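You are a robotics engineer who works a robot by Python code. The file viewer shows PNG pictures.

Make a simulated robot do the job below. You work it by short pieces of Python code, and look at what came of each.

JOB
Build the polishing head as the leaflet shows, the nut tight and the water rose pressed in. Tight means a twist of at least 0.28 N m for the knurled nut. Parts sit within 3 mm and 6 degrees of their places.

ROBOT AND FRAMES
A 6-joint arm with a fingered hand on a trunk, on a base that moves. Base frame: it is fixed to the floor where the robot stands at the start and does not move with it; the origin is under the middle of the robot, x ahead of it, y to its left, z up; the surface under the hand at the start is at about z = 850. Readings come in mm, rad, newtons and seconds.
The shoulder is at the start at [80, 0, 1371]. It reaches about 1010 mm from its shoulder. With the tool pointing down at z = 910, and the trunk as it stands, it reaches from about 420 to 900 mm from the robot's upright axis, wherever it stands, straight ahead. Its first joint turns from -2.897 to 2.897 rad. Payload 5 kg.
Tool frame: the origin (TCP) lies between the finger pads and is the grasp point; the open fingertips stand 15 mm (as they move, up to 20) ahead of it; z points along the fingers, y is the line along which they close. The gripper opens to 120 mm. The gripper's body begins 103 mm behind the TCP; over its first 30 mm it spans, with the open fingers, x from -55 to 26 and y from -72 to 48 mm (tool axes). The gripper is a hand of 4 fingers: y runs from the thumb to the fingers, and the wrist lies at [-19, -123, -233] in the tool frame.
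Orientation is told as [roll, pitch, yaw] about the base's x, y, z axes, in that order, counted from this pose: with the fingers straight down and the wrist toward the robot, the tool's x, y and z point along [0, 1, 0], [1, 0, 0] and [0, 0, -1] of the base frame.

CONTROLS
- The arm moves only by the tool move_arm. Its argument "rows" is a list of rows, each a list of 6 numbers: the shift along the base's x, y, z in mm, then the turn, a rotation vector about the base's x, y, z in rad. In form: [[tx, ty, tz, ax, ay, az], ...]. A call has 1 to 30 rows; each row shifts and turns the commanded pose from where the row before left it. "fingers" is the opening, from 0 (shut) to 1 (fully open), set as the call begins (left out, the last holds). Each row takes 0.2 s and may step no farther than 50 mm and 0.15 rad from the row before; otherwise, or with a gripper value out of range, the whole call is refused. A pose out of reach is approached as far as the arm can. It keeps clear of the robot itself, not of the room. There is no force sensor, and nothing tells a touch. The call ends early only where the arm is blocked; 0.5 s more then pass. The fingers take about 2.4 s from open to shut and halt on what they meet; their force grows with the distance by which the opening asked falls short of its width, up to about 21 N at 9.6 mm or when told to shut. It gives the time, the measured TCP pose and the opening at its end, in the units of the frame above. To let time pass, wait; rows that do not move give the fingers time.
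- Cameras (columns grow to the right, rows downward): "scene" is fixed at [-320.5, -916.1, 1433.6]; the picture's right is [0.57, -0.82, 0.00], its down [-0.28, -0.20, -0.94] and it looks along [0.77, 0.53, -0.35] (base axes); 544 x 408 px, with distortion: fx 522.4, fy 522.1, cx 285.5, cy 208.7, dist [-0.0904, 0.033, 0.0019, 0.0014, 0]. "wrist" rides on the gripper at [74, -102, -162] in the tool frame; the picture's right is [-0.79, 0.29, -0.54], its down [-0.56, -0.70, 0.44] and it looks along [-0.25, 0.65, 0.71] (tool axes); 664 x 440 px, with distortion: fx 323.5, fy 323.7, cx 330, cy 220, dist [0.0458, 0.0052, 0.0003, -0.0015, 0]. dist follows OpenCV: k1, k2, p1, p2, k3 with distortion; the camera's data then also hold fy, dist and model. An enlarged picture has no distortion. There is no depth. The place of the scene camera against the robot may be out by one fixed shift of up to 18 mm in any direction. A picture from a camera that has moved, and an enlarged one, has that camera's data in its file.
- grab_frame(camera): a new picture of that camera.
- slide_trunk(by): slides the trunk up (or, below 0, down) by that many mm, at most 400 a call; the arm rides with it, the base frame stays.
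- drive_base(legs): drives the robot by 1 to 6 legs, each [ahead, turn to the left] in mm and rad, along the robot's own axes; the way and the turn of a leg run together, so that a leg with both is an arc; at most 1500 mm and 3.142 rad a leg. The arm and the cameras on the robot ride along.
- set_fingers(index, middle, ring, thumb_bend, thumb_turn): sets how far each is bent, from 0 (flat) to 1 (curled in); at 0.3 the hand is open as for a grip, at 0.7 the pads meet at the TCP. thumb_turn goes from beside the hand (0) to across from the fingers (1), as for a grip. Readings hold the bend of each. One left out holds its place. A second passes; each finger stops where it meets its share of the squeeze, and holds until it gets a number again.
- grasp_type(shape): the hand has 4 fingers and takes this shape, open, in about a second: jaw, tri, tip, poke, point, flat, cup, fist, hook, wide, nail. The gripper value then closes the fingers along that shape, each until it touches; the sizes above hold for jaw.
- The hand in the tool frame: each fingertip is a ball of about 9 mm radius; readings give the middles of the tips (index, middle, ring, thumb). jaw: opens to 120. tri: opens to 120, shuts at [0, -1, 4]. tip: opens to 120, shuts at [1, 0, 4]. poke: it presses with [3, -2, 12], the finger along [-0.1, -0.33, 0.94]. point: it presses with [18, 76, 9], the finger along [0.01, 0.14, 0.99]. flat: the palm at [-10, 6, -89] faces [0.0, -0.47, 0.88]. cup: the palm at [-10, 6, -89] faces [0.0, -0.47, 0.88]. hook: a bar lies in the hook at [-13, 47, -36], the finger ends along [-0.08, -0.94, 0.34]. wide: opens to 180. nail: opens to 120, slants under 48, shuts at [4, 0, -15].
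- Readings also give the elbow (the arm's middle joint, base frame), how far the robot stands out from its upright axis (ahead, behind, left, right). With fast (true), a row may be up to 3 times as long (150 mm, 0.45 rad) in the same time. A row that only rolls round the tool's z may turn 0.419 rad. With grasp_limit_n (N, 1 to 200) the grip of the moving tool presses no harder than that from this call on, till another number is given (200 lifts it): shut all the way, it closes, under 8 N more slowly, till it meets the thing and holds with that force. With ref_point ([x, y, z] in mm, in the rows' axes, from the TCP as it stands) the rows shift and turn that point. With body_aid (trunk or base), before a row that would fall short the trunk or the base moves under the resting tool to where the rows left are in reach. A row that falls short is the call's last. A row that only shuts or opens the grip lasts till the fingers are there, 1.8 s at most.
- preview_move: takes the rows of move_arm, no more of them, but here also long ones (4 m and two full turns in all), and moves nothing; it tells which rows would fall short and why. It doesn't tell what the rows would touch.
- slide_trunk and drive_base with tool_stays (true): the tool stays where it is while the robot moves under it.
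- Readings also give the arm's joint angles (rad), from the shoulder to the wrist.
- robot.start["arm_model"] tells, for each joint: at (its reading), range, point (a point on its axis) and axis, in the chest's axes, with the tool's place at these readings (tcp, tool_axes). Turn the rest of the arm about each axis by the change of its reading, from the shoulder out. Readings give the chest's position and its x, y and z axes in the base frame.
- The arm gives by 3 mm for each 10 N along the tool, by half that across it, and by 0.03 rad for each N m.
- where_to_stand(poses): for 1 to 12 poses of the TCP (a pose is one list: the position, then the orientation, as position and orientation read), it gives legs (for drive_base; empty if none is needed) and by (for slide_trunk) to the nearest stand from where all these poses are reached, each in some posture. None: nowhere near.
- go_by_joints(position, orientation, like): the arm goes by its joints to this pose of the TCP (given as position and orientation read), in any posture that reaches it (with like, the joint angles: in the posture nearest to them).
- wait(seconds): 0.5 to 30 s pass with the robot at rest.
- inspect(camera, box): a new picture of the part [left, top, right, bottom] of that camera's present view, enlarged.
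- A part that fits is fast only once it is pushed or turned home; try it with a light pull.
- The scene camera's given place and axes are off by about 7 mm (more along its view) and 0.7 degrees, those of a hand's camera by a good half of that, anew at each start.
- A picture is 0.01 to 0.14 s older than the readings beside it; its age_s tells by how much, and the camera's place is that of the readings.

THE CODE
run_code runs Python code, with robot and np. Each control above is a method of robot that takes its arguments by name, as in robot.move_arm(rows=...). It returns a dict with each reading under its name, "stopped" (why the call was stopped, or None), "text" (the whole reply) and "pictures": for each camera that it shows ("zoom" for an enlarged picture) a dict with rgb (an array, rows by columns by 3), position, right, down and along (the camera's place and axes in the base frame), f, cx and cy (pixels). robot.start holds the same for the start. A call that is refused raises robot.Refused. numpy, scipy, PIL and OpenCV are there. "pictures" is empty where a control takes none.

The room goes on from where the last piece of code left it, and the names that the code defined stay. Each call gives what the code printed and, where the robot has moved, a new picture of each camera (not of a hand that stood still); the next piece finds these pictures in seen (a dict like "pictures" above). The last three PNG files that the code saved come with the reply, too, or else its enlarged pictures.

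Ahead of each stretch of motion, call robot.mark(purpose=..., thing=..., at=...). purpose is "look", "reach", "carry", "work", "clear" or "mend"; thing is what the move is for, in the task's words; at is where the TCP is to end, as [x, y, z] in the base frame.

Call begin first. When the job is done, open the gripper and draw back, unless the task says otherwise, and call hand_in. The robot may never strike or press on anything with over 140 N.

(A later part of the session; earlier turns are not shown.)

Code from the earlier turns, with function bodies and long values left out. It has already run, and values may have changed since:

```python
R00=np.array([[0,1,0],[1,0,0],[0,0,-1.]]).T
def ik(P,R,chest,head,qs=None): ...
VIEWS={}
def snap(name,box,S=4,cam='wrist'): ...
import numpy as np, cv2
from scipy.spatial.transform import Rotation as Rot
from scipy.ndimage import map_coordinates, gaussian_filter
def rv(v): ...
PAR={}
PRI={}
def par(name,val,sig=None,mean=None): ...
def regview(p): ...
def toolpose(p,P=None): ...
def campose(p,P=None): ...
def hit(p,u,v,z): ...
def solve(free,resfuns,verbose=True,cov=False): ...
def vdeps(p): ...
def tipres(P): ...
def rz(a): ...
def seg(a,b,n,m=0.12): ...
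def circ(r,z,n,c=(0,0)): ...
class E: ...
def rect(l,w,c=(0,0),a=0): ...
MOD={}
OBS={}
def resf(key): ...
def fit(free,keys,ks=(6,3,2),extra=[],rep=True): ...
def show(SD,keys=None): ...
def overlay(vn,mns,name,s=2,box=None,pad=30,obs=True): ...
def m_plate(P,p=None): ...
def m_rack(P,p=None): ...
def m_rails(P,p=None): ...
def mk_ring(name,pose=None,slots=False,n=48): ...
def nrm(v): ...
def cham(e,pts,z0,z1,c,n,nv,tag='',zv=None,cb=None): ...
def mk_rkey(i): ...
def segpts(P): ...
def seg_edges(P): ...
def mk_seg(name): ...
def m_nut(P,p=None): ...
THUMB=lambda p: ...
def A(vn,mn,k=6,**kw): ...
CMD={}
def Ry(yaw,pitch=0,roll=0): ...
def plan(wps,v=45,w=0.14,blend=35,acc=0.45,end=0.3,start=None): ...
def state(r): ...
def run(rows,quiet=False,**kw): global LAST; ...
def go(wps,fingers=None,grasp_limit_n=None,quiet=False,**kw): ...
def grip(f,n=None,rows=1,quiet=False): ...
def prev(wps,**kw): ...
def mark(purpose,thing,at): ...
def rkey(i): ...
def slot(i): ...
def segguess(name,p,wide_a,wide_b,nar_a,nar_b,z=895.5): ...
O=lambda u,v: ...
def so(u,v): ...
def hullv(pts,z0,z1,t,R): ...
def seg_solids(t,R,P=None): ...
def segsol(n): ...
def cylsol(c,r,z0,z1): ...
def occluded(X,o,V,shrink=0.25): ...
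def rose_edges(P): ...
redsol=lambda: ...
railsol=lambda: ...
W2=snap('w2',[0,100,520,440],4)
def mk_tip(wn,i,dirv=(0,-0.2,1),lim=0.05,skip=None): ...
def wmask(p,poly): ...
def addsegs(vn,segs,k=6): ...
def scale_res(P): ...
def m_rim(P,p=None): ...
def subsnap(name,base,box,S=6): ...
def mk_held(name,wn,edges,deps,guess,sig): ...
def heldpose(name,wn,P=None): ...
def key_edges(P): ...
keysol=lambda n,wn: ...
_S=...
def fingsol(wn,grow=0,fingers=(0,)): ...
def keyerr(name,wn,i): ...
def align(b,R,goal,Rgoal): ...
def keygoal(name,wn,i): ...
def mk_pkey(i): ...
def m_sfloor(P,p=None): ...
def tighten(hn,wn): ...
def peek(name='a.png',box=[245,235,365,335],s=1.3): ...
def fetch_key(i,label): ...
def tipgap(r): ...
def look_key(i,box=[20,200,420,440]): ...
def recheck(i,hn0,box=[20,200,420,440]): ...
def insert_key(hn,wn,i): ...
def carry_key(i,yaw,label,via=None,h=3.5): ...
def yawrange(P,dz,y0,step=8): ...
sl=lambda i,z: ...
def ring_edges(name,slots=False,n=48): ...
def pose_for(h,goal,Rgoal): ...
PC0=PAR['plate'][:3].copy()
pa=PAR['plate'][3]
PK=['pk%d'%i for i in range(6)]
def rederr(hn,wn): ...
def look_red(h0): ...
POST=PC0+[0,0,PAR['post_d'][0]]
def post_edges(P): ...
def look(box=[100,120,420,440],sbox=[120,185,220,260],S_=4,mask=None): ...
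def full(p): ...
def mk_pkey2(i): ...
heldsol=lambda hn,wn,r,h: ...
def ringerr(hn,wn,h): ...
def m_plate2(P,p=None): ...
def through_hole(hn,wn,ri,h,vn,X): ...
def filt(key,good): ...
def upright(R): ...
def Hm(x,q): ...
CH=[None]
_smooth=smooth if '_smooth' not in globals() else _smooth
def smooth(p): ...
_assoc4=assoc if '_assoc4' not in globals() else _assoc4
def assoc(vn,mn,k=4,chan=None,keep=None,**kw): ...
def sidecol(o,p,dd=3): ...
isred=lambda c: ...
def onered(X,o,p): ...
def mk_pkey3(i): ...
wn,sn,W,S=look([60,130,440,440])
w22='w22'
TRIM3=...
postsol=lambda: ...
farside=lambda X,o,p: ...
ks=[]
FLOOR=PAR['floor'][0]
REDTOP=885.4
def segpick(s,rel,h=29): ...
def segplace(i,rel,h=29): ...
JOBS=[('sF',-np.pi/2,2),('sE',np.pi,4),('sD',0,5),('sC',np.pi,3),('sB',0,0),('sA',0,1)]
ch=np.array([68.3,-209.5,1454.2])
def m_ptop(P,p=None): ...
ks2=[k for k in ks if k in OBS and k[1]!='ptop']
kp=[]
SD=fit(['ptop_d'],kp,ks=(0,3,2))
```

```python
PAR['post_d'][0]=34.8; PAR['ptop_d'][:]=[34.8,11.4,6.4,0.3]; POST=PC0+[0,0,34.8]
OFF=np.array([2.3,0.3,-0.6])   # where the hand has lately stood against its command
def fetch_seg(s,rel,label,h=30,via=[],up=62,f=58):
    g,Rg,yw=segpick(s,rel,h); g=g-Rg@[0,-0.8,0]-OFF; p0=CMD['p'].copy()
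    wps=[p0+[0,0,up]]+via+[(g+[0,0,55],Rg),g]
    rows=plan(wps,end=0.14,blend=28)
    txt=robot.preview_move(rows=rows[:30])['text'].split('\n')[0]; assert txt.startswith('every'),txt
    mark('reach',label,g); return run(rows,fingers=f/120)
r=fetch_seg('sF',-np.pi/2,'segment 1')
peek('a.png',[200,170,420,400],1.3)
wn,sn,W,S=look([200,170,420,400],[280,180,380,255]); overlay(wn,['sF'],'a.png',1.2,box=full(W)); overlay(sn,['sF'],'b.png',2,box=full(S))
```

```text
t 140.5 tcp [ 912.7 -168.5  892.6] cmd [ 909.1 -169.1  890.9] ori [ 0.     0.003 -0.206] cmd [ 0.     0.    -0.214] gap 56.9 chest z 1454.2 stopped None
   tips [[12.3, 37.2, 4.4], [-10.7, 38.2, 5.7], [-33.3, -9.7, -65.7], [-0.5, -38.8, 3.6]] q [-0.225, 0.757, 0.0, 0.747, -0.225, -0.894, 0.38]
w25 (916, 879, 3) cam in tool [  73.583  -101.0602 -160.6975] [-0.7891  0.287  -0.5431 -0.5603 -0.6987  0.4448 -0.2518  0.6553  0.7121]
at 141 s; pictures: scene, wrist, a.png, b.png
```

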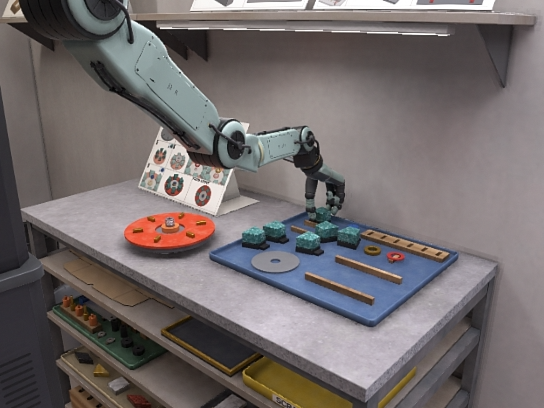

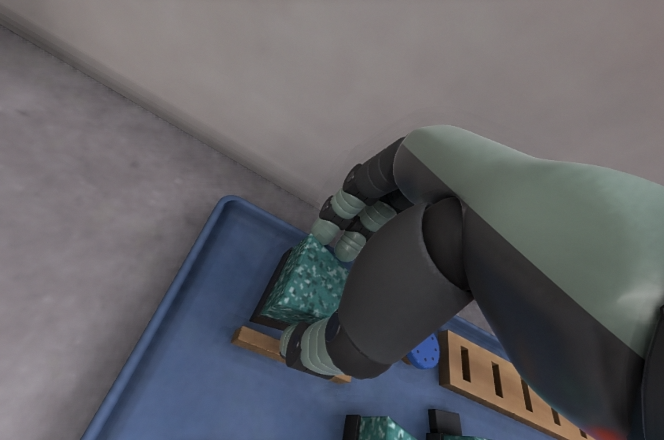

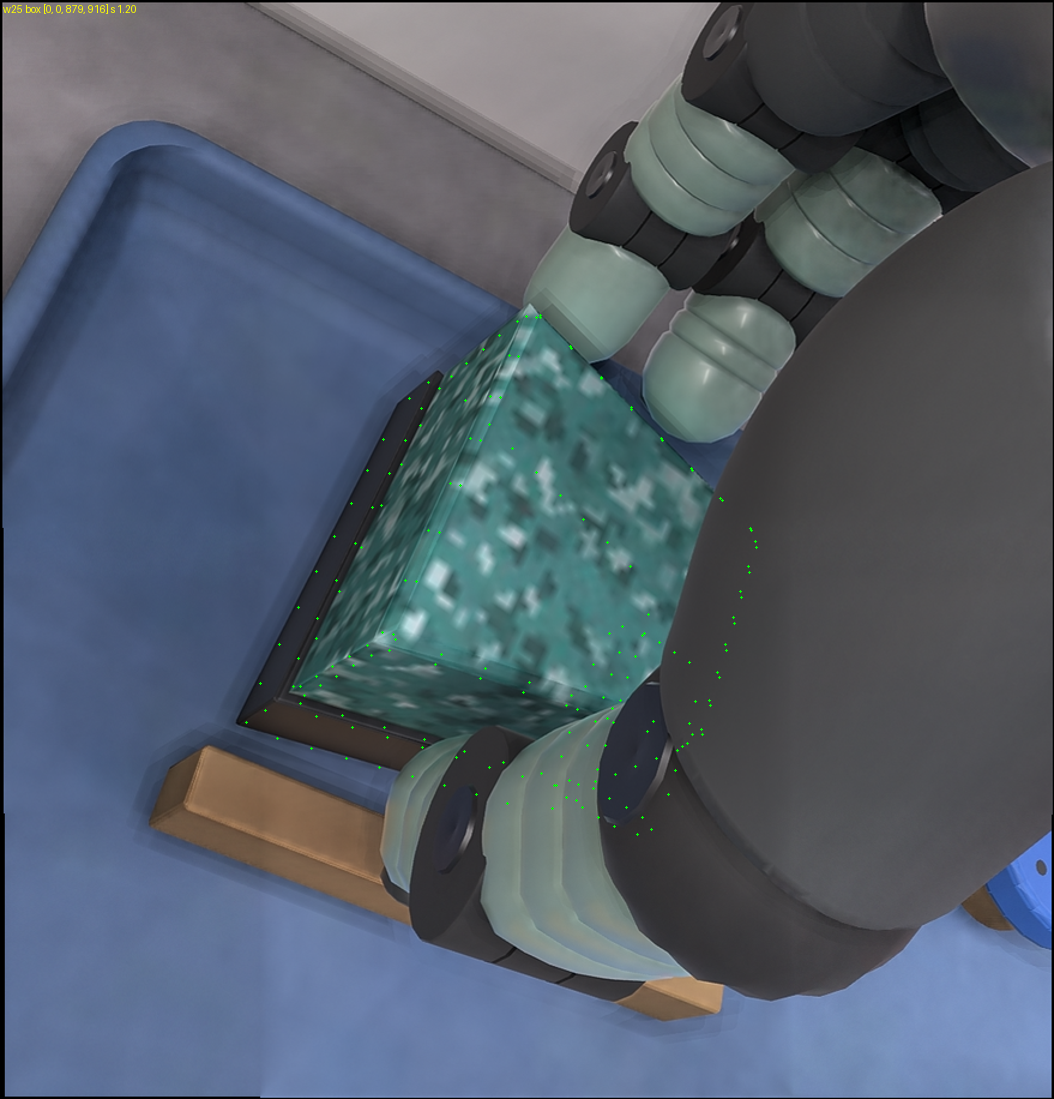

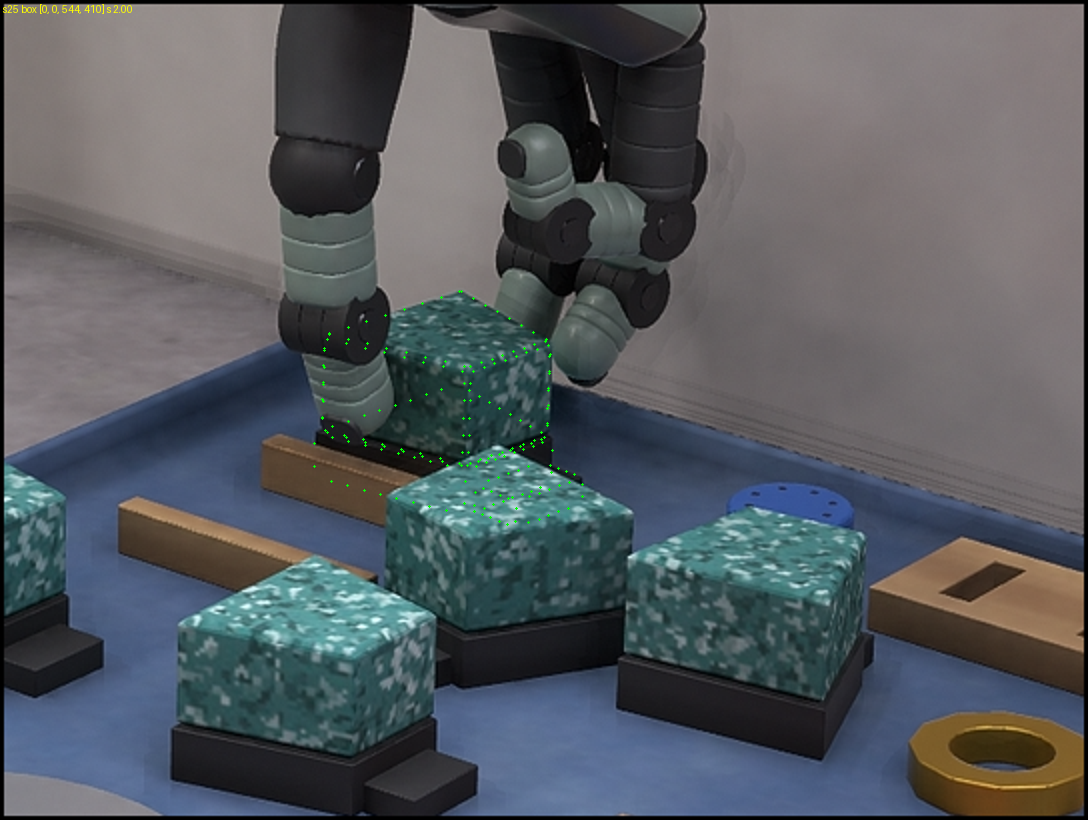

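```python
r=grip(0,17,rows=1)
def to_held(wn,t,R):
    T,Rt=toolpose(VIEWS[wn]); U=Rt@R00.T; Rh=U.T@R; ya=np.arctan2(Rh[1,0],Rh[0,0]); w=Rot.from_matrix(Rh@rz(-ya)).as_rotvec()
    return np.r_[U.T@(t-T),ya,w[0],w[1]]
def hsegsol(hn,wn): return seg_solids(*heldpose(hn,wn))
def thumbsol(wn,grow=1.5):
    W=VIEWS[wn]; T,Rt=toolpose(W); t=W['tips'][3]; out=fingsol(wn,grow,fingers=(0,1))
    for (a,ra_),(b,rb) in [((t+[0,-12,-48],17),(np.array([2,-45,-95.]),26))]: out.append(np.vstack([a+_S*ra_,b+_S*rb])@Rt.T+T)
    return out
TRIM4=[(283,322),(290,308),(318,306),(336,300),(343,268),(356,238),(385,212),(400,120),(664,120),(664,440),(600,440),(500,370),(470,300),(390,376),(345,380),(330,372),(290,364)]
def held_seg(wn,sn,h0,sig,extra_behind=lambda:[],k=10,pose_keys=[],use_scene=True,smask=None):
    hn='hs'+wn; mk_held(hn,wn,seg_edges,['seg_d'],h0,sig); VIEWS[wn]['masks']=[wmask(VIEWS[wn],TRIM4)]; ks=list(pose_keys)
    kw=dict(sil=True,no=['gbsh','gbot','btop'],solids=lambda:hsegsol(hn,wn)+thumbsol(wn),thr=3)
    if assoc(wn,hn,k=k,sig=1.0,**kw): ks.append((wn,hn))
    if use_scene and assoc(sn,hn,k=4,sig=0.6,mask=smask,behind=lambda:extra_behind()+fingsol(wn,0,(0,1)),**kw): ks.append((sn,hn))
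    SD=fit([hn,'v_'+wn],ks,ks=(0,k*0.6,4,3,2)); show(SD)
    overlay(wn,[hn],'a.png',1.8,pad=50); overlay(sn,[hn],'b.png',3.5,pad=50)
    return hn
wn,sn,W,S=look([200,170,420,400],[280,180,380,255]); W['masks']=[wmask(W,TRIM4)]
assoc(wn,'rails',k=8,tags=['r1top'],solids=lambda:thumbsol(wn))
x,y,a=PAR['sF']; h0=to_held(wn,np.array([x,y,FLOOR]),rz(a)); print(h0)
left=['sA','sB','sC','sD','sE']
hn=held_seg(wn,sn,h0,[2,2,.8,.1,.02,.02],extra_behind=lambda:[v for o in left for v in segsol(o)]+railsol(),pose_keys=[(wn,'rails')],k=14)
```

```text
t 141.8 tcp [ 912.5 -168.5  892.8] cmd [ 909.1 -169.1  890.9] ori [ 0.     0.001 -0.206] cmd [ 0.     0.    -0.214] gap 38.8 chest z 1454.2 stopped None
   tips [[10.3, 28.4, 4.7], [-11.6, 21.5, 5.1], [-33.3, -9.7, -65.7], [0.1, -35.2, 2.7]] q [-0.225, 0.756, 0.0, 0.749, -0.227, -0.894, 0.38]
w26 (916, 879, 3) cam in tool [  73.64   -100.9546 -160.6991] [-0.7888  0.2881 -0.543  -0.5607 -0.6992  0.4436 -0.2519  0.6544  0.713 ]
[ -2.6446  -0.3903 -36.2444   1.5622  -0.0003   0.0014]
('w26', 'rails') 8 med 0.20; ('w26', 'hsw26') 23 med 0.20; ('s26', 'hsw26') 6 med 0.25; 
  hsw26 [ -4.4941   0.4057 -36.2071   1.5553   0.0032  -0.002 ] +- [0.168 0.091 0.306 0.004 0.005 0.009]
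  v_w26 [-0.1393 -0.7101  0.0563 -0.      0.      0.    ] +- [0.108 0.12  0.381 0.    0.    0.   ]
at 142 s; pictures: scene, wrist, a.png, b.png
```

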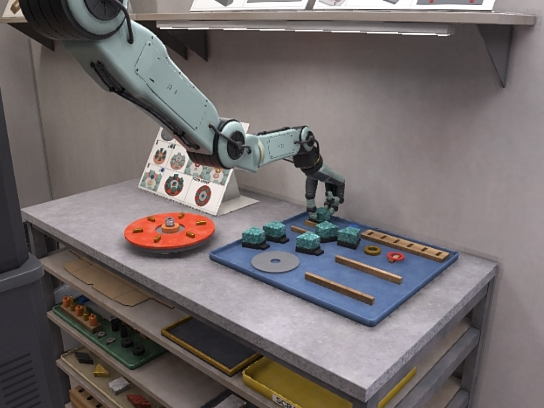

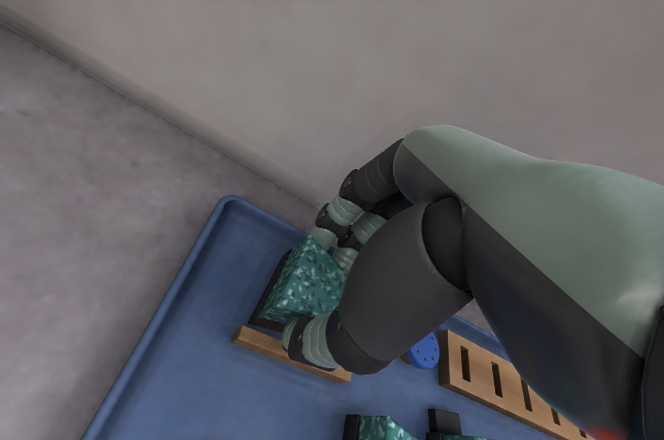

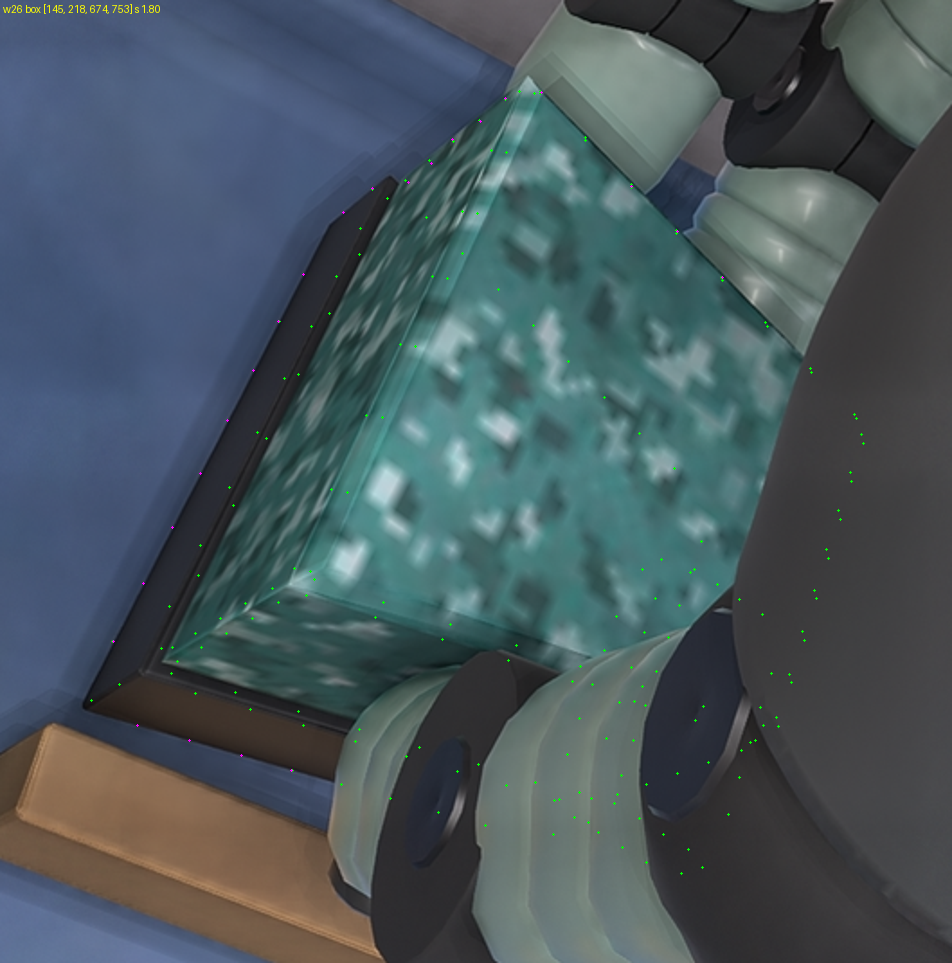

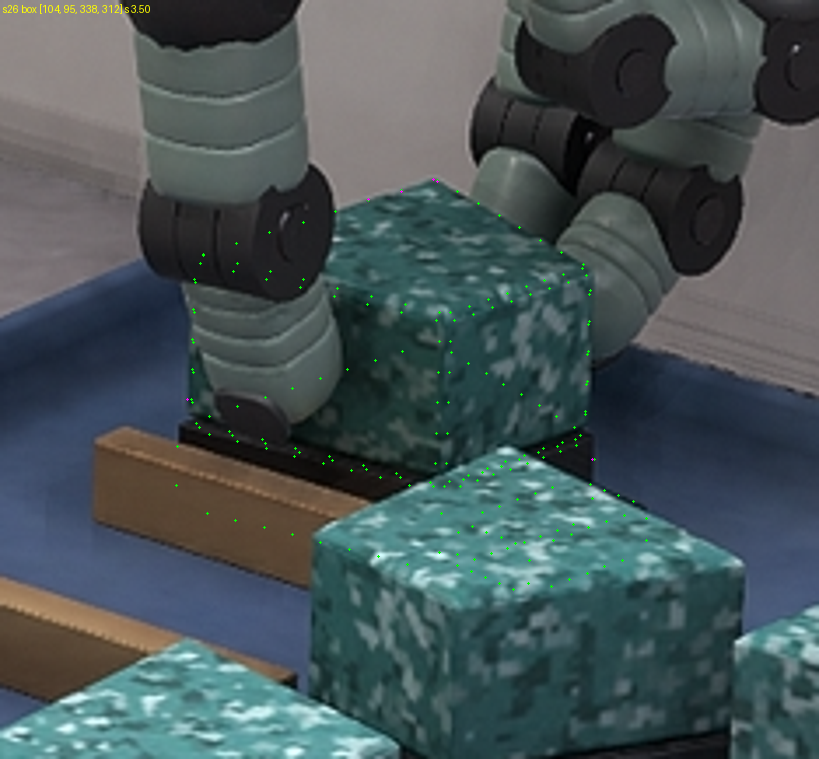

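```python
KEYTOP=PC0[2]+16.2
def carry_seg(hn,i,label,via=[],top=976,hov=4.0):
    g,Rg=pose_for(PAR[hn],np.array([*slot(i)[:2],KEYTOP+hov]),rz(pa+i*np.pi/3)); g=g-OFF; p0=CMD['p'].copy()
    rows=plan([np.r_[p0[:2],top]]+via+[(np.r_[g[:2],top],Rg),g],acc=0.22,end=0.1,blend=24,v=42,w=0.13)
    txt=robot.preview_move(rows=rows[:30])['text'].split('\n')[0]; assert txt.startswith('every'),txt
    mark('carry',label,g); return run(rows)
DONE={}
def mk_pseg(i):
    n='ps%d'%i; par(n,[0,0,0,0,0,0],[.7,.7,.15,.02,.004,.004])
    def f(P,p=None): return seg_edges(P).out(*psegpose(i,P))
    MOD[n]=(f,[n,'seg_d'])
def psegpose(i,P=None):
    q=(P or PAR)['ps%d'%i]; R=rz(pa+i*np.pi/3); return np.array([*slot(i)[:2],REDTOP])+R@q[:3],R@rv([q[4],q[5],0])@rz(q[3])
for i in range(6): mk_pseg(i)
placedsol=lambda skip=None:[v for j in DONE if j!=skip for v in seg_solids(*psegpose(j))]
def segerr(hn,wn,i):
    t,R=heldpose(hn,wn); a=pa+i*np.pi/3; e=Rot.from_matrix(rz(a).T@R).as_euler('xyz')
    print('segment bottom in key axes',rz(a).T@(t-np.array([*slot(i)[:2],KEYTOP])),'angles deg',np.degrees(e),'actual-cmd',toolpose(VIEWS[wn])[0]-CMD['p']); return t,R
def look_seg(h0,i,box=[0,60,440,440],sig=[1.0,1.0,.7,.04,.025,.025],k=10):
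    wn,sn,W,S=look(box); W['masks']=[wmask(W,TRIM4)]
    hn='hs'+wn; mk_held(hn,wn,seg_edges,['seg_d'],h0,sig); done=list(DONE)
    big=lambda:[(V-V.mean(0))*1.15+V.mean(0) for V in hsegsol(hn,wn)]+[(V-V.mean(0))*1.1+V.mean(0) for V in placedsol()]+thumbsol(wn)
    ks=[]
    if assoc(wn,'red2',k=10,tags=['otop','itop'],chan='rg',solids=lambda:big()+postsol(),sig=0.8,keep=onered,thr=5): ks.append((wn,'red2'))
    for j in range(6):
        if j not in done and j!=i and assoc(wn,'pk%d'%j,k=8,sil=True,chan='rg',sig=0.8,keep=onered,thr=5,solids=lambda:big()+postsol()): ks.append((wn,'pk%d'%j))
    fit(['v_'+wn],ks,ks=(0,5,3),rep=False)
    for key in ks:
        if key in OBS: OBS[key]['kw'].update(chan=None,thr=2.5)
    fit(['v_'+wn],ks,ks=(2,),rep=False)
    kw=dict(sil=True,no=['gbsh','gbot','btop'],thr=3)
    if assoc(wn,hn,k=k,sig=1.0,solids=lambda:hsegsol(hn,wn)+thumbsol(wn)+placedsol()+postsol(),behind=placedsol,**kw): ks.append((wn,hn))
    SD=fit([hn],[(wn,hn)],ks=(0,6,4,3),rep=False)
    def sides(X,o,p):
        a,b=sidecol(o,p); sg=lambda c:((c[:,1]>1.25*c[:,0])|(c.max(1)<62))&(c.max(1)>5); return (isred(a)&sg(b))|(isred(b)&sg(a))
    if assoc(sn,hn,k=3,sig=0.6,solids=lambda:hsegsol(hn,wn)+fingsol(wn,1,(0,1))+placedsol()+postsol(),keep=sides,**kw): ks.append((sn,hn))
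    SD=fit([hn,'v_'+wn],ks,ks=(0,2.5)); show(SD)
    overlay(wn,[hn,'red2']+['pk%d'%j for j in range(6) if j not in done and j!=i],'a.png',0.8,box=full(W)); overlay(sn,[hn],'b.png',3,pad=60); overlay(wn,[hn],'c.png',1.6,pad=40)
    return (hn,wn)+segerr(hn,wn,i)
r=carry_seg(hn,2,'segment 1')
hn,wn,t,R=look_seg(PAR[hn],2)
```

```text
t 146.9 tcp [508.6 158.1 936.4] cmd [506.8 155.6 936.5] ori [-0.006  0.005  0.979] cmd [-0.003  0.002  0.976] gap 35.7 chest z 1454.2 stopped None
   tips [[11.1, 27.5, 4.2], [-10.7, 22.1, 4.1], [-33.5, -5.5, -78.2], [-0.1, -31.2, 2.6]] q [-0.845, 0.113, 0.0, 1.913, 0.162, -1.403, -0.25]
w27 (1515, 1731, 3) cam in tool [  71.9793 -102.372  -161.4249] [-0.7895  0.2883 -0.5418 -0.5604 -0.6985  0.4449 -0.2502  0.655   0.713 ]
('w27', 'red2') 13 med 0.44; ('w27', 'pk3') 3 med 0.25; ('w27', 'hsw27') 19 med 0.21; ('s27', 'hsw27') 3 med 0.32; 
  hsw27 [ -3.237    0.9864 -36.2088   1.57     0.024   -0.0082] +- [0.207 0.114 0.45  0.004 0.007 0.014]
  v_w27 [ 0.0228 -0.8875 -0.194   0.      0.     -0.    ] +- [0.11  0.078 0.251 0.    0.    0.   ]
segment bottom in key axes [ 0.9112 -2.1561  4.0906] angles deg [-0.3516 -1.1459  1.1219] actual-cmd [ 2.5323  1.2536 -0.5029]
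at 147 s; pictures: scene, wrist, a.png, b.png, c.png
```

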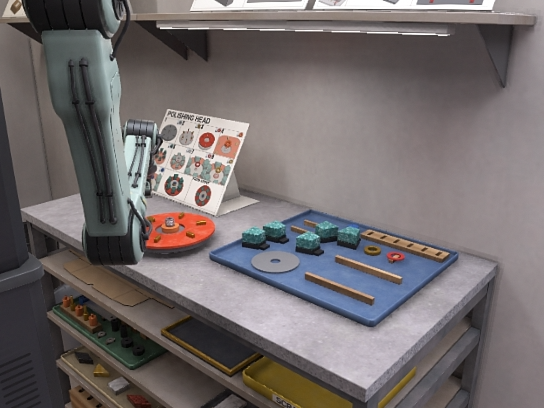

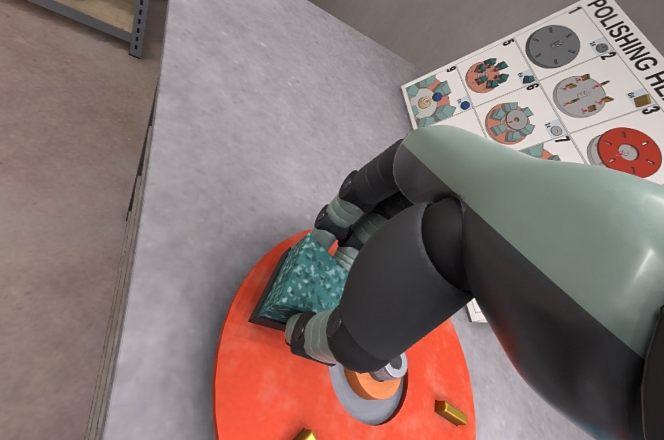

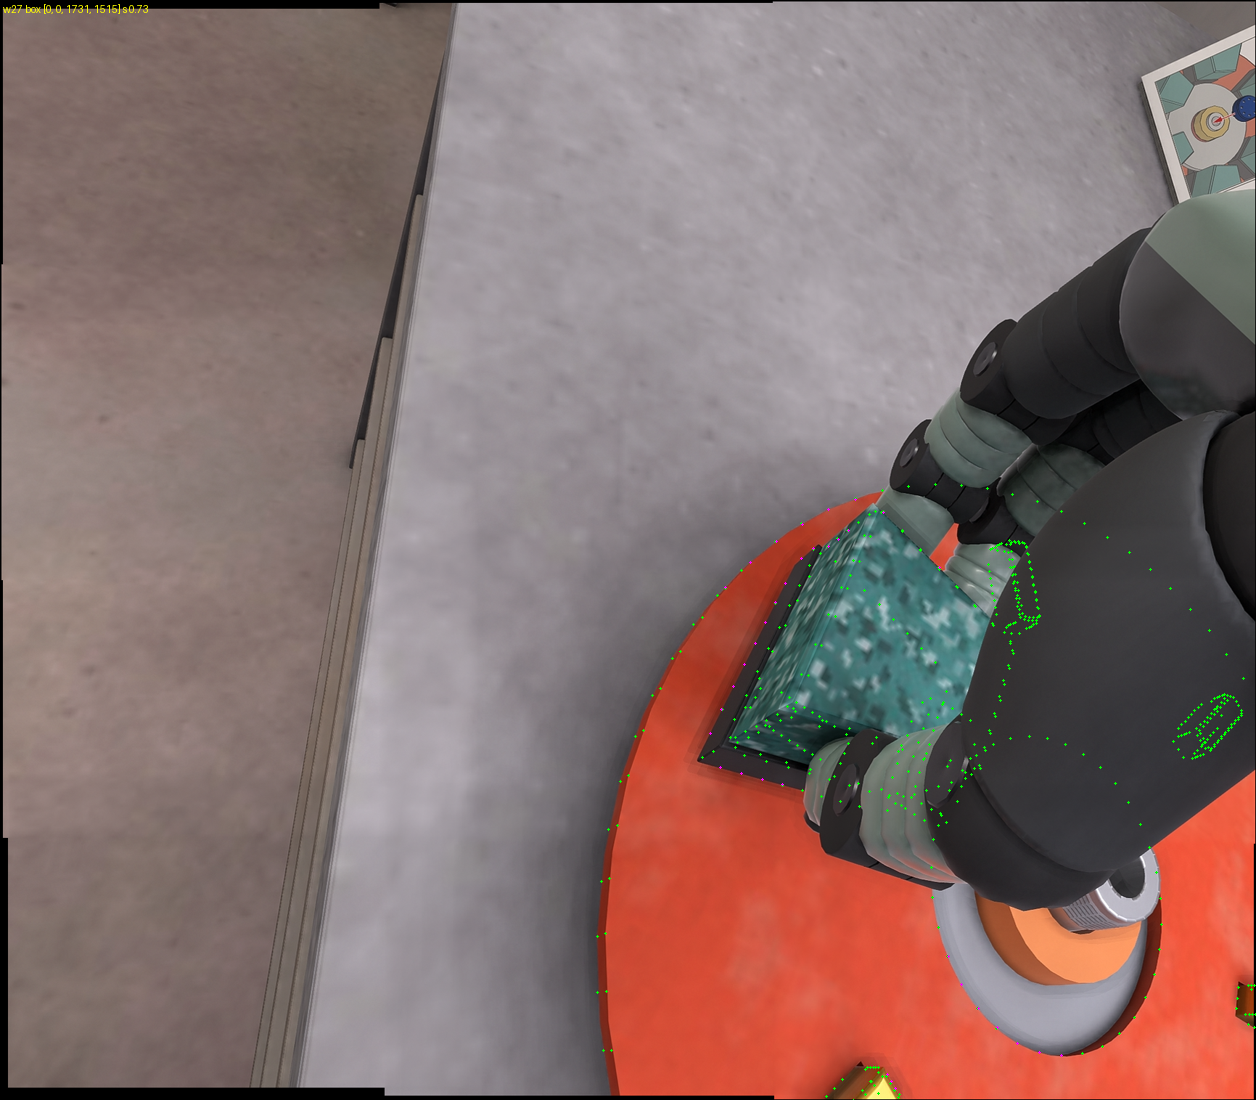

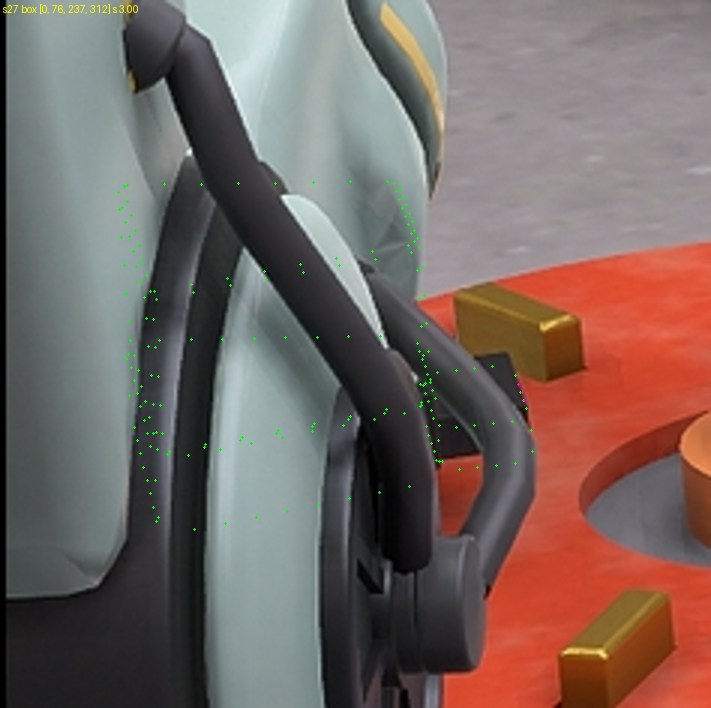

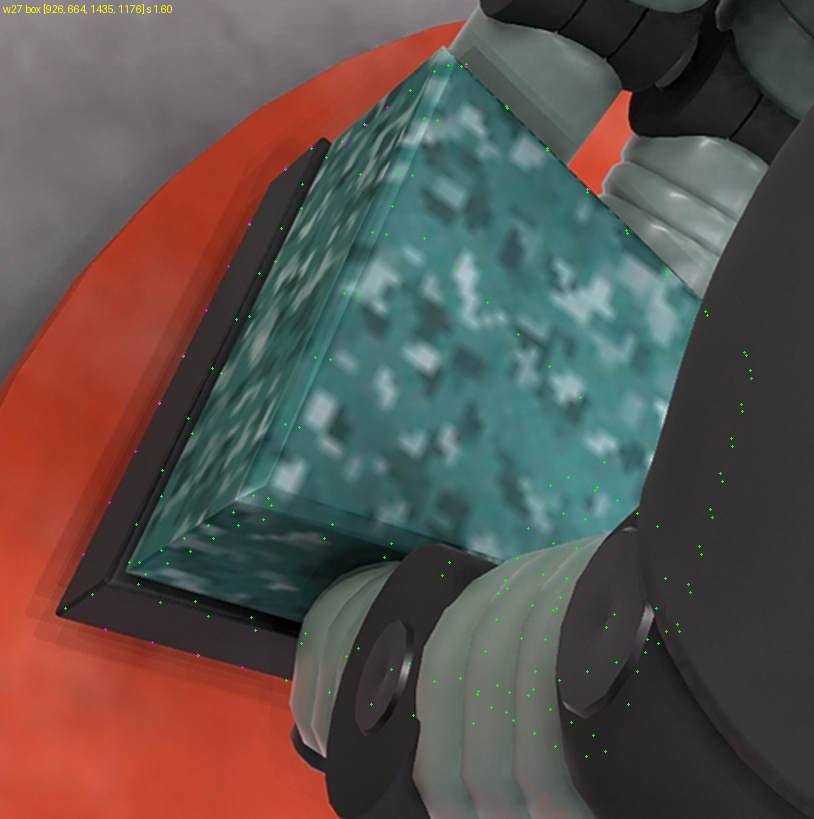

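```python
def look_seg(h0,i,box=[0,60,500,440],sig=[1.0,1.0,.7,.04,.025,.025],k=10,pics=True):
    wn,sn,W,S=look(box); W['masks']=[wmask(W,TRIM4)]
    hn='hs'+wn; mk_held(hn,wn,seg_edges,['seg_d'],h0,sig); done=list(DONE)
    big=lambda:[(V-V.mean(0))*1.15+V.mean(0) for V in hsegsol(hn,wn)]+[(V-V.mean(0))*1.1+V.mean(0) for V in placedsol()]+thumbsol(wn)
    ks=[]; free=[j for j in range(6) if j not in done and j!=i]
    if assoc(wn,'red2',k=10,tags=['otop','itop','obot'],chan='rg',solids=lambda:big()+postsol(),sig=0.8,keep=onered,thr=5): ks.append((wn,'red2'))
    for j in free:
        if assoc(wn,'pk%d'%j,k=8,sil=True,chan='rg',sig=0.8,keep=onered,thr=5,solids=lambda:big()+postsol()): ks.append((wn,'pk%d'%j))
    fit(['v_'+wn],ks,ks=(0,5,3),rep=False); ks=[]
    if assoc(wn,'red2',k=2.5,tags=['otop','itop','obot'],solids=lambda:big()+postsol(),sig=0.9): ks.append((wn,'red2'))
    for j in free:
        if assoc(wn,'pk%d'%j,k=2,sil=True,sig=1.0,keep=onered,solids=lambda:big()+postsol()): ks.append((wn,'pk%d'%j))
    fit(['v_'+wn],ks,ks=(0,2),rep=False)
    kw=dict(sil=True,no=['gbsh','gbot','btop'],thr=3)
    if assoc(wn,hn,k=k,sig=1.0,solids=lambda:hsegsol(hn,wn)+thumbsol(wn,0)[:2]+fingsol(wn,-3,(0,1))+placedsol()+postsol(),behind=placedsol,**kw): ks.append((wn,hn))
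    SD=fit([hn],[(wn,hn)],ks=(0,6,4,3),rep=False)
    def sides(X,o,p):
        a,b=sidecol(o,p); sg=lambda c:((c[:,1]>1.25*c[:,0])|(c.max(1)<62))&(c.max(1)>5); return (isred(a)&sg(b))|(isred(b)&sg(a))
    if assoc(sn,hn,k=3,sig=0.6,solids=lambda:hsegsol(hn,wn)+fingsol(wn,1,(0,1))+placedsol()+postsol(),keep=sides,**kw): ks.append((sn,hn))
    SD=fit([hn,'v_'+wn],ks,ks=(0,2.5)); show(SD)
    if pics: overlay(wn,[hn,'red2']+['pk%d'%j for j in free],'a.png',0.8); overlay(sn,[hn],'b.png',2.5,pad=60); overlay(wn,[hn],'c.png',1.4,pad=40)
    return (hn,wn)+segerr(hn,wn,i)
def seggoal(t,R,i,dz): return align(t,R,np.array([*slot(i)[:2],KEYTOP+dz]),rz(pa+i*np.pi/3))
g,Rg=seggoal(t,R,2,1.7)
r=go([(g,Rg)],v=1.6,acc=0.7,end=0.5,w=0.012)
hn,wn,t,R=look_seg(PAR[hn],2,box=[150,180,500,440],sig=[.6,.6,.5,.02,.015,.015])
```

```text
t 147.7 tcp [508.1 155.2 934.4] cmd [505.9 153.9 934.1] ori [-0.019  0.008  0.963] cmd [-0.023  0.008  0.956] gap 35.7 chest z 1454.2 stopped None
   tips [[11.1, 27.5, 4.2], [-10.7, 22.1, 4.1], [-33.5, -5.5, -78.2], [-0.1, -31.2, 2.6]] q [-0.857, 0.108, 0.0, 1.918, 0.129, -1.4, -0.23]
w28 (1034, 1400, 3) cam in tool [  73.8825 -102.0573 -160.9214] [-0.789   0.2888 -0.5423 -0.5598 -0.7015  0.441  -0.2531  0.6515  0.7152]
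('w28', 'red2') 44 med 0.38; ('w28', 'pk3') 5 med 0.62; ('w28', 'pk5') 14 med 0.18; ('w28', 'hsw28') 25 med 0.22; ('s28', 'hsw28') 10 med 0.04; 
  hsw28 [ -3.3476   0.979  -35.4763   1.5702  -0.0158   0.0015] +- [0.152 0.076 0.189 0.003 0.004 0.007]
  v_w28 [ 0.1743 -0.0281  0.3599 -0.0001 -0.0001  0.0002] +- [0.05  0.052 0.105 0.    0.    0.   ]
segment bottom in key axes [0.2036 0.326  3.0092] angles deg [0.6059 2.0069 0.1193] actual-cmd [2.4282 1.0576 0.082 ]
at 148 s; pictures: scene, wrist, a.png, b.png, c.png
```

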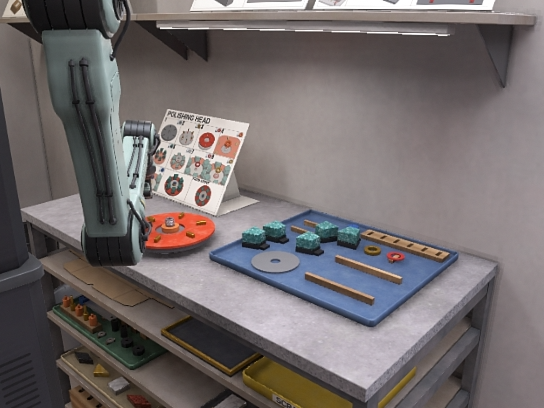

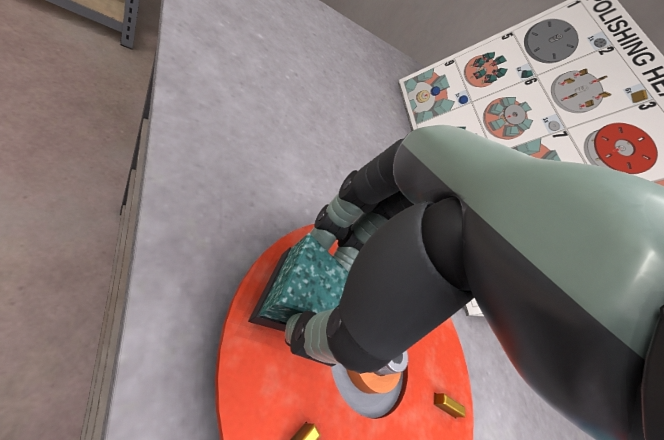

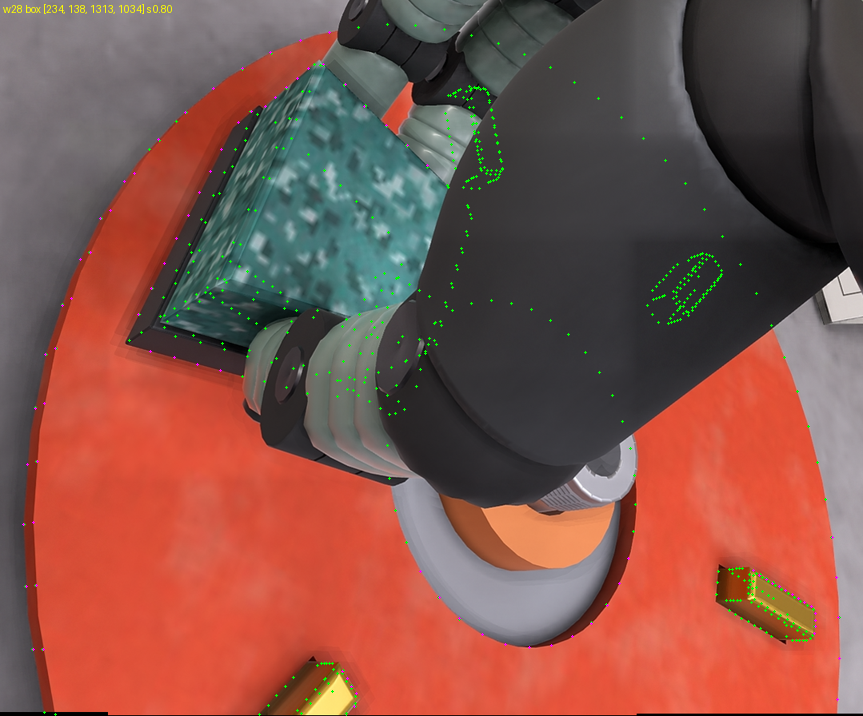

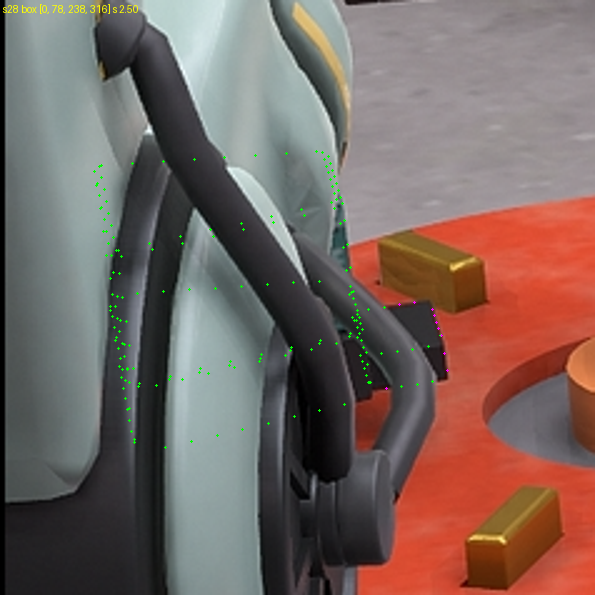

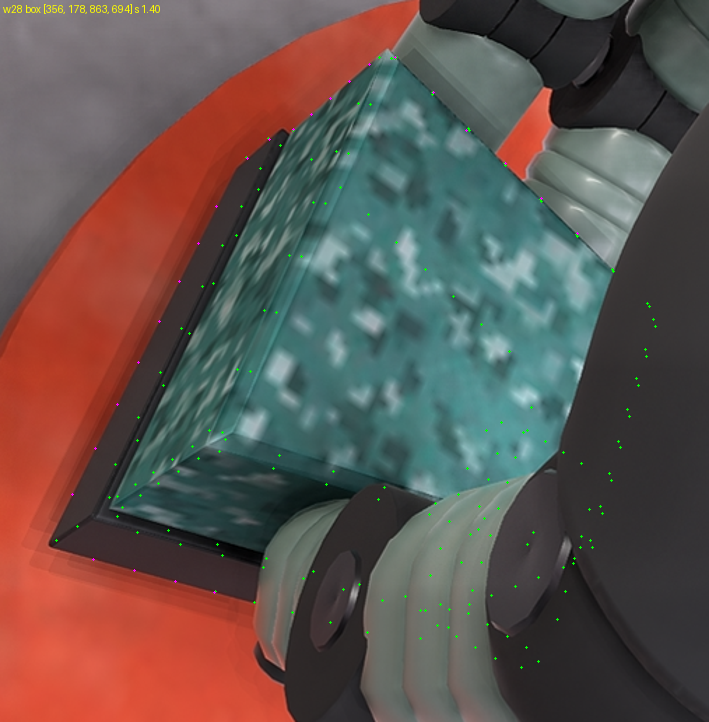

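```python
def seat_seg(hn,wn,i,tiltfrac=0.7,box=[150,180,500,440]):
    h=PAR[hn]; keepv=h.copy(); h[4:]*=0.5 if tiltfrac<1 else 1; t,R=heldpose(hn,wn); PAR[hn][:]=keepv
    q=PAR['pk%d'%i]; a=pa+i*np.pi/3; goal=np.array([*slot(i)[:2],KEYTOP])+rz(a)@[0.6*q[0],0.6*q[1],0]
    g,Rg=align(t,R,goal,rz(a)); h0=CMD['p'][2]-g[2]
    return go([(g+[0,0,min(h0-0.3,1.5)],Rg),g+[0,0,-10.4]],v=3.5,blend=0.5,acc=0.35,end=0.45,w=0.012)
r=seat_seg(hn,wn,2)
hn,wn,t,R=look_seg(PAR[hn],2,box=[150,180,500,440],sig=[.6,.6,1.5,.02,.015,.015])
```

```text
t 149.8 tcp [509.4 153.3 921.5] cmd [507.  153.2 920.7] ori [0.002 0.002 0.963] cmd [ 0.004 -0.002  0.954] gap 36.2 chest z 1454.3 stopped None
   tips [[11.1, 27.5, 4.2], [-10.7, 22.1, 4.1], [-33.5, -5.5, -78.2], [-0.1, -31.2, 2.6]] q [-0.841, 0.098, 0.0, 1.885, 0.159, -1.358, -0.241]
w29 (1034, 1400, 3) cam in tool [  74.8812 -101.5243 -160.4478] [-0.7888  0.2889 -0.5425 -0.5611 -0.6988  0.4436 -0.251   0.6543  0.7133]
('w29', 'red2') 42 med 0.43; ('w29', 'pk3') 5 med 0.61; ('w29', 'pk5') 14 med 0.30; ('w29', 'hsw29') 25 med 0.15; ('s29', 'hsw29') 4 med 0.05; 
  hsw29 [ -3.5407   1.3291 -35.2059   1.5665  -0.0105   0.0031] +- [0.171 0.096 0.401 0.003 0.005 0.011]
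  v_w29 [ 0.5225 -0.0099  0.3841 -0.0001 -0.0001 -0.0001] +- [0.048 0.049 0.103 0.    0.    0.   ]
segment bottom in key axes [-0.4106  0.1916 -9.7231] angles deg [0.1721 0.4562 0.0027] actual-cmd [2.7067 0.84   0.4759]
at 150 s; pictures: scene, wrist, a.png, b.png, c.png
```

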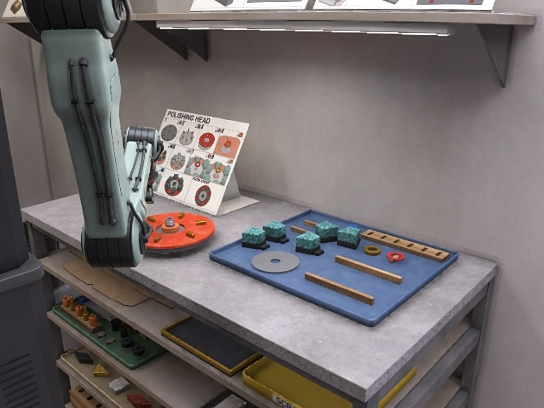

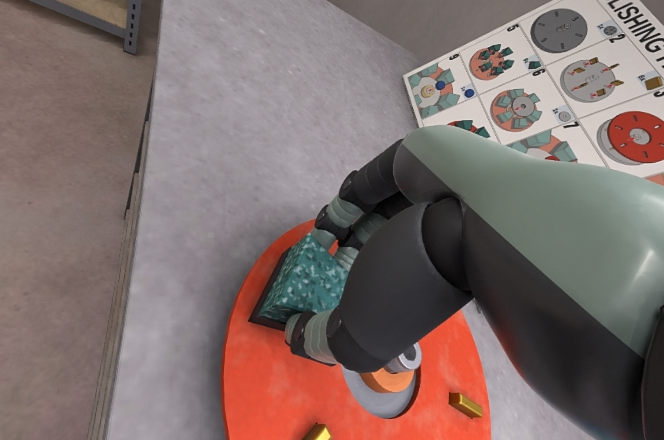

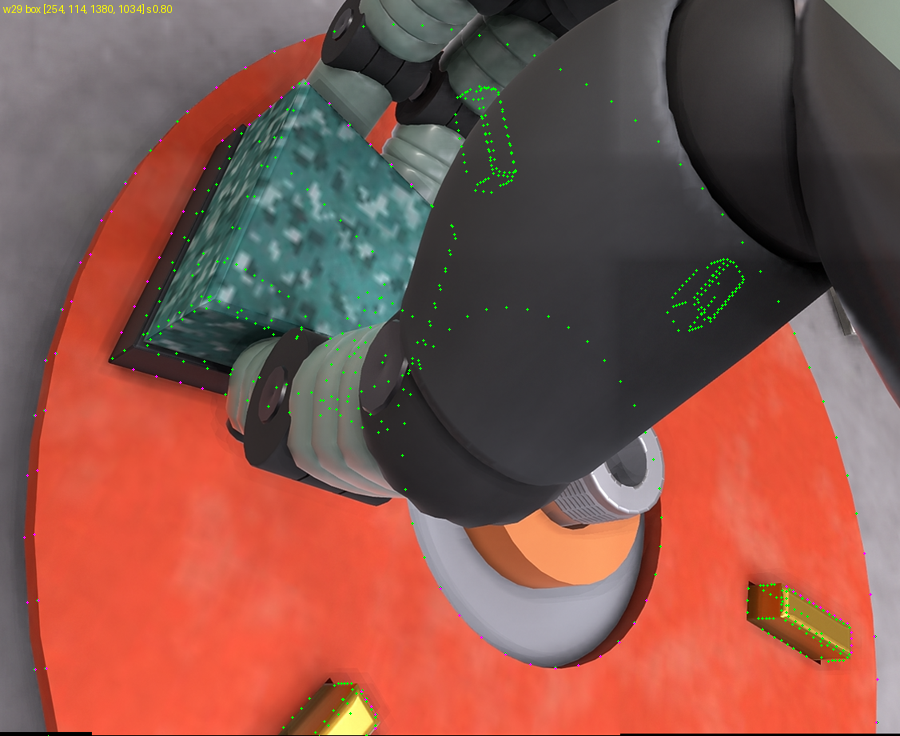

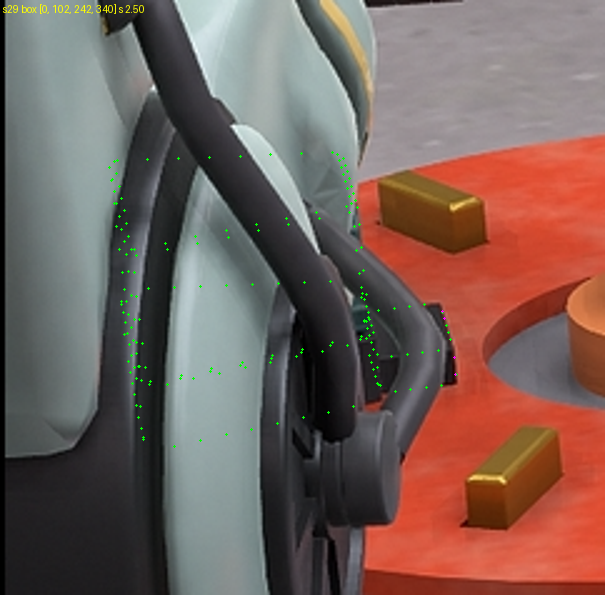

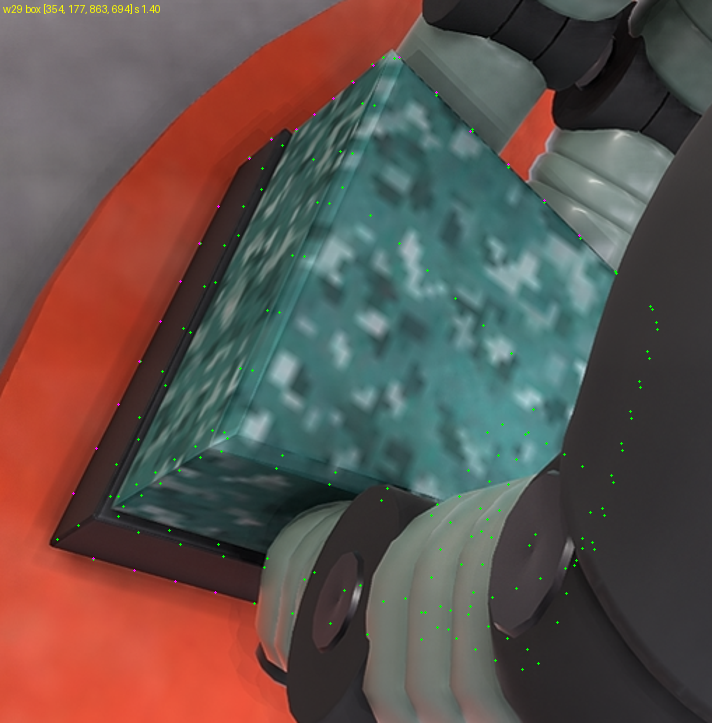

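```python
def pick_seg(s,rel,label,left,**kw):
    r=fetch_seg(s,rel,label,**kw); r=grip(0,17)
    wn,sn,W,S=look([200,170,420,400],[225,195,365,300]); W['masks']=[wmask(W,TRIM4)]
    x,y,a=PAR[s]; h0=to_held(wn,np.array([x,y,FLOOR]),rz(a)); print('as it lay',h0)
    t=W['tips']; h0[0]=(t[0,1]+t[1,1])/4+t[3,1]/2+0.8
    hn='hs'+wn; mk_held(hn,wn,seg_edges,['seg_d'],h0,[1,1.5,.8,.05,.005,.005])
    kw=dict(sil=True,no=['gbsh','gbot','btop'],thr=3); others=lambda:[v for o in left for v in segsol(o)]+railsol()
    assoc(wn,hn,k=14,sig=1.0,solids=lambda:hsegsol(hn,wn)+thumbsol(wn,0)[:2]+fingsol(wn,-3,(0,1))+others(),behind=others,**kw)
    SD=fit([hn],[(wn,hn)],ks=(0,8,4,3)); show(SD); overlay(wn,[hn],'a.png',1.4,pad=50)
    return hn
mark('clear','segment 1',CMD['p']); r=grip(57/120,quiet=True); DONE[2]=1; OFF=np.array([2.6,0.6,0.3])
hn=pick_seg('sE',np.pi,'segment 2',['sA','sB','sC','sD'],up=50)
S=snap('sp2',[120,185,220,260],5.4,'scene'); regview(S); overlay('sp2',['ps2'],'b.png',3.5,pad=60)
```

```text
t 155.7 tcp [ 828.8 -310.6  889.1] cmd [ 826.8 -310.4  890. ] ori [-0.005  0.001  0.053] cmd [0.    0.    0.047] gap 57.3 chest z 1454.2 stopped None
   tips [[11.2, 37.5, 5.5], [-11.4, 38.5, 5.0], [-33.1, -8.0, -66.4], [0.1, -39.1, 3.1]] q [0.068, 0.503, 0.0, 1.199, 0.171, -1.079, -0.29]
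t 157.2 tcp [ 829.4 -311.2  888.8] cmd [ 826.8 -310.4  890. ] ori [-0.005 -0.001  0.053] cmd [0.    0.    0.047] gap 38.6 chest z 1454.2 stopped None
   tips [[10.8, 28.7, 5.4], [-12.3, 27.1, 4.5], [-33.4, -8.5, -71.8], [0.0, -29.9, 2.9]] q [0.068, 0.503, 0.0, 1.197, 0.173, -1.075, -0.291]
w30 (916, 879, 3) cam in tool [  73.1099 -102.066  -162.0697] [-0.7906  0.2891 -0.5399 -0.559  -0.7008  0.4433 -0.2502  0.6522  0.7156]
as it lay [ -0.6524   1.6419 -32.6791   3.1359   0.0018   0.0006]
('w30', 'hsw30') 29 med 0.30; 
  hsw30 [ -0.9311   1.3279 -33.6794   3.1301   0.0019   0.0001] +- [0.19  0.1   0.331 0.003 0.003 0.005]
at 157 s; pictures: scene, wrist, a.png, b.png
```

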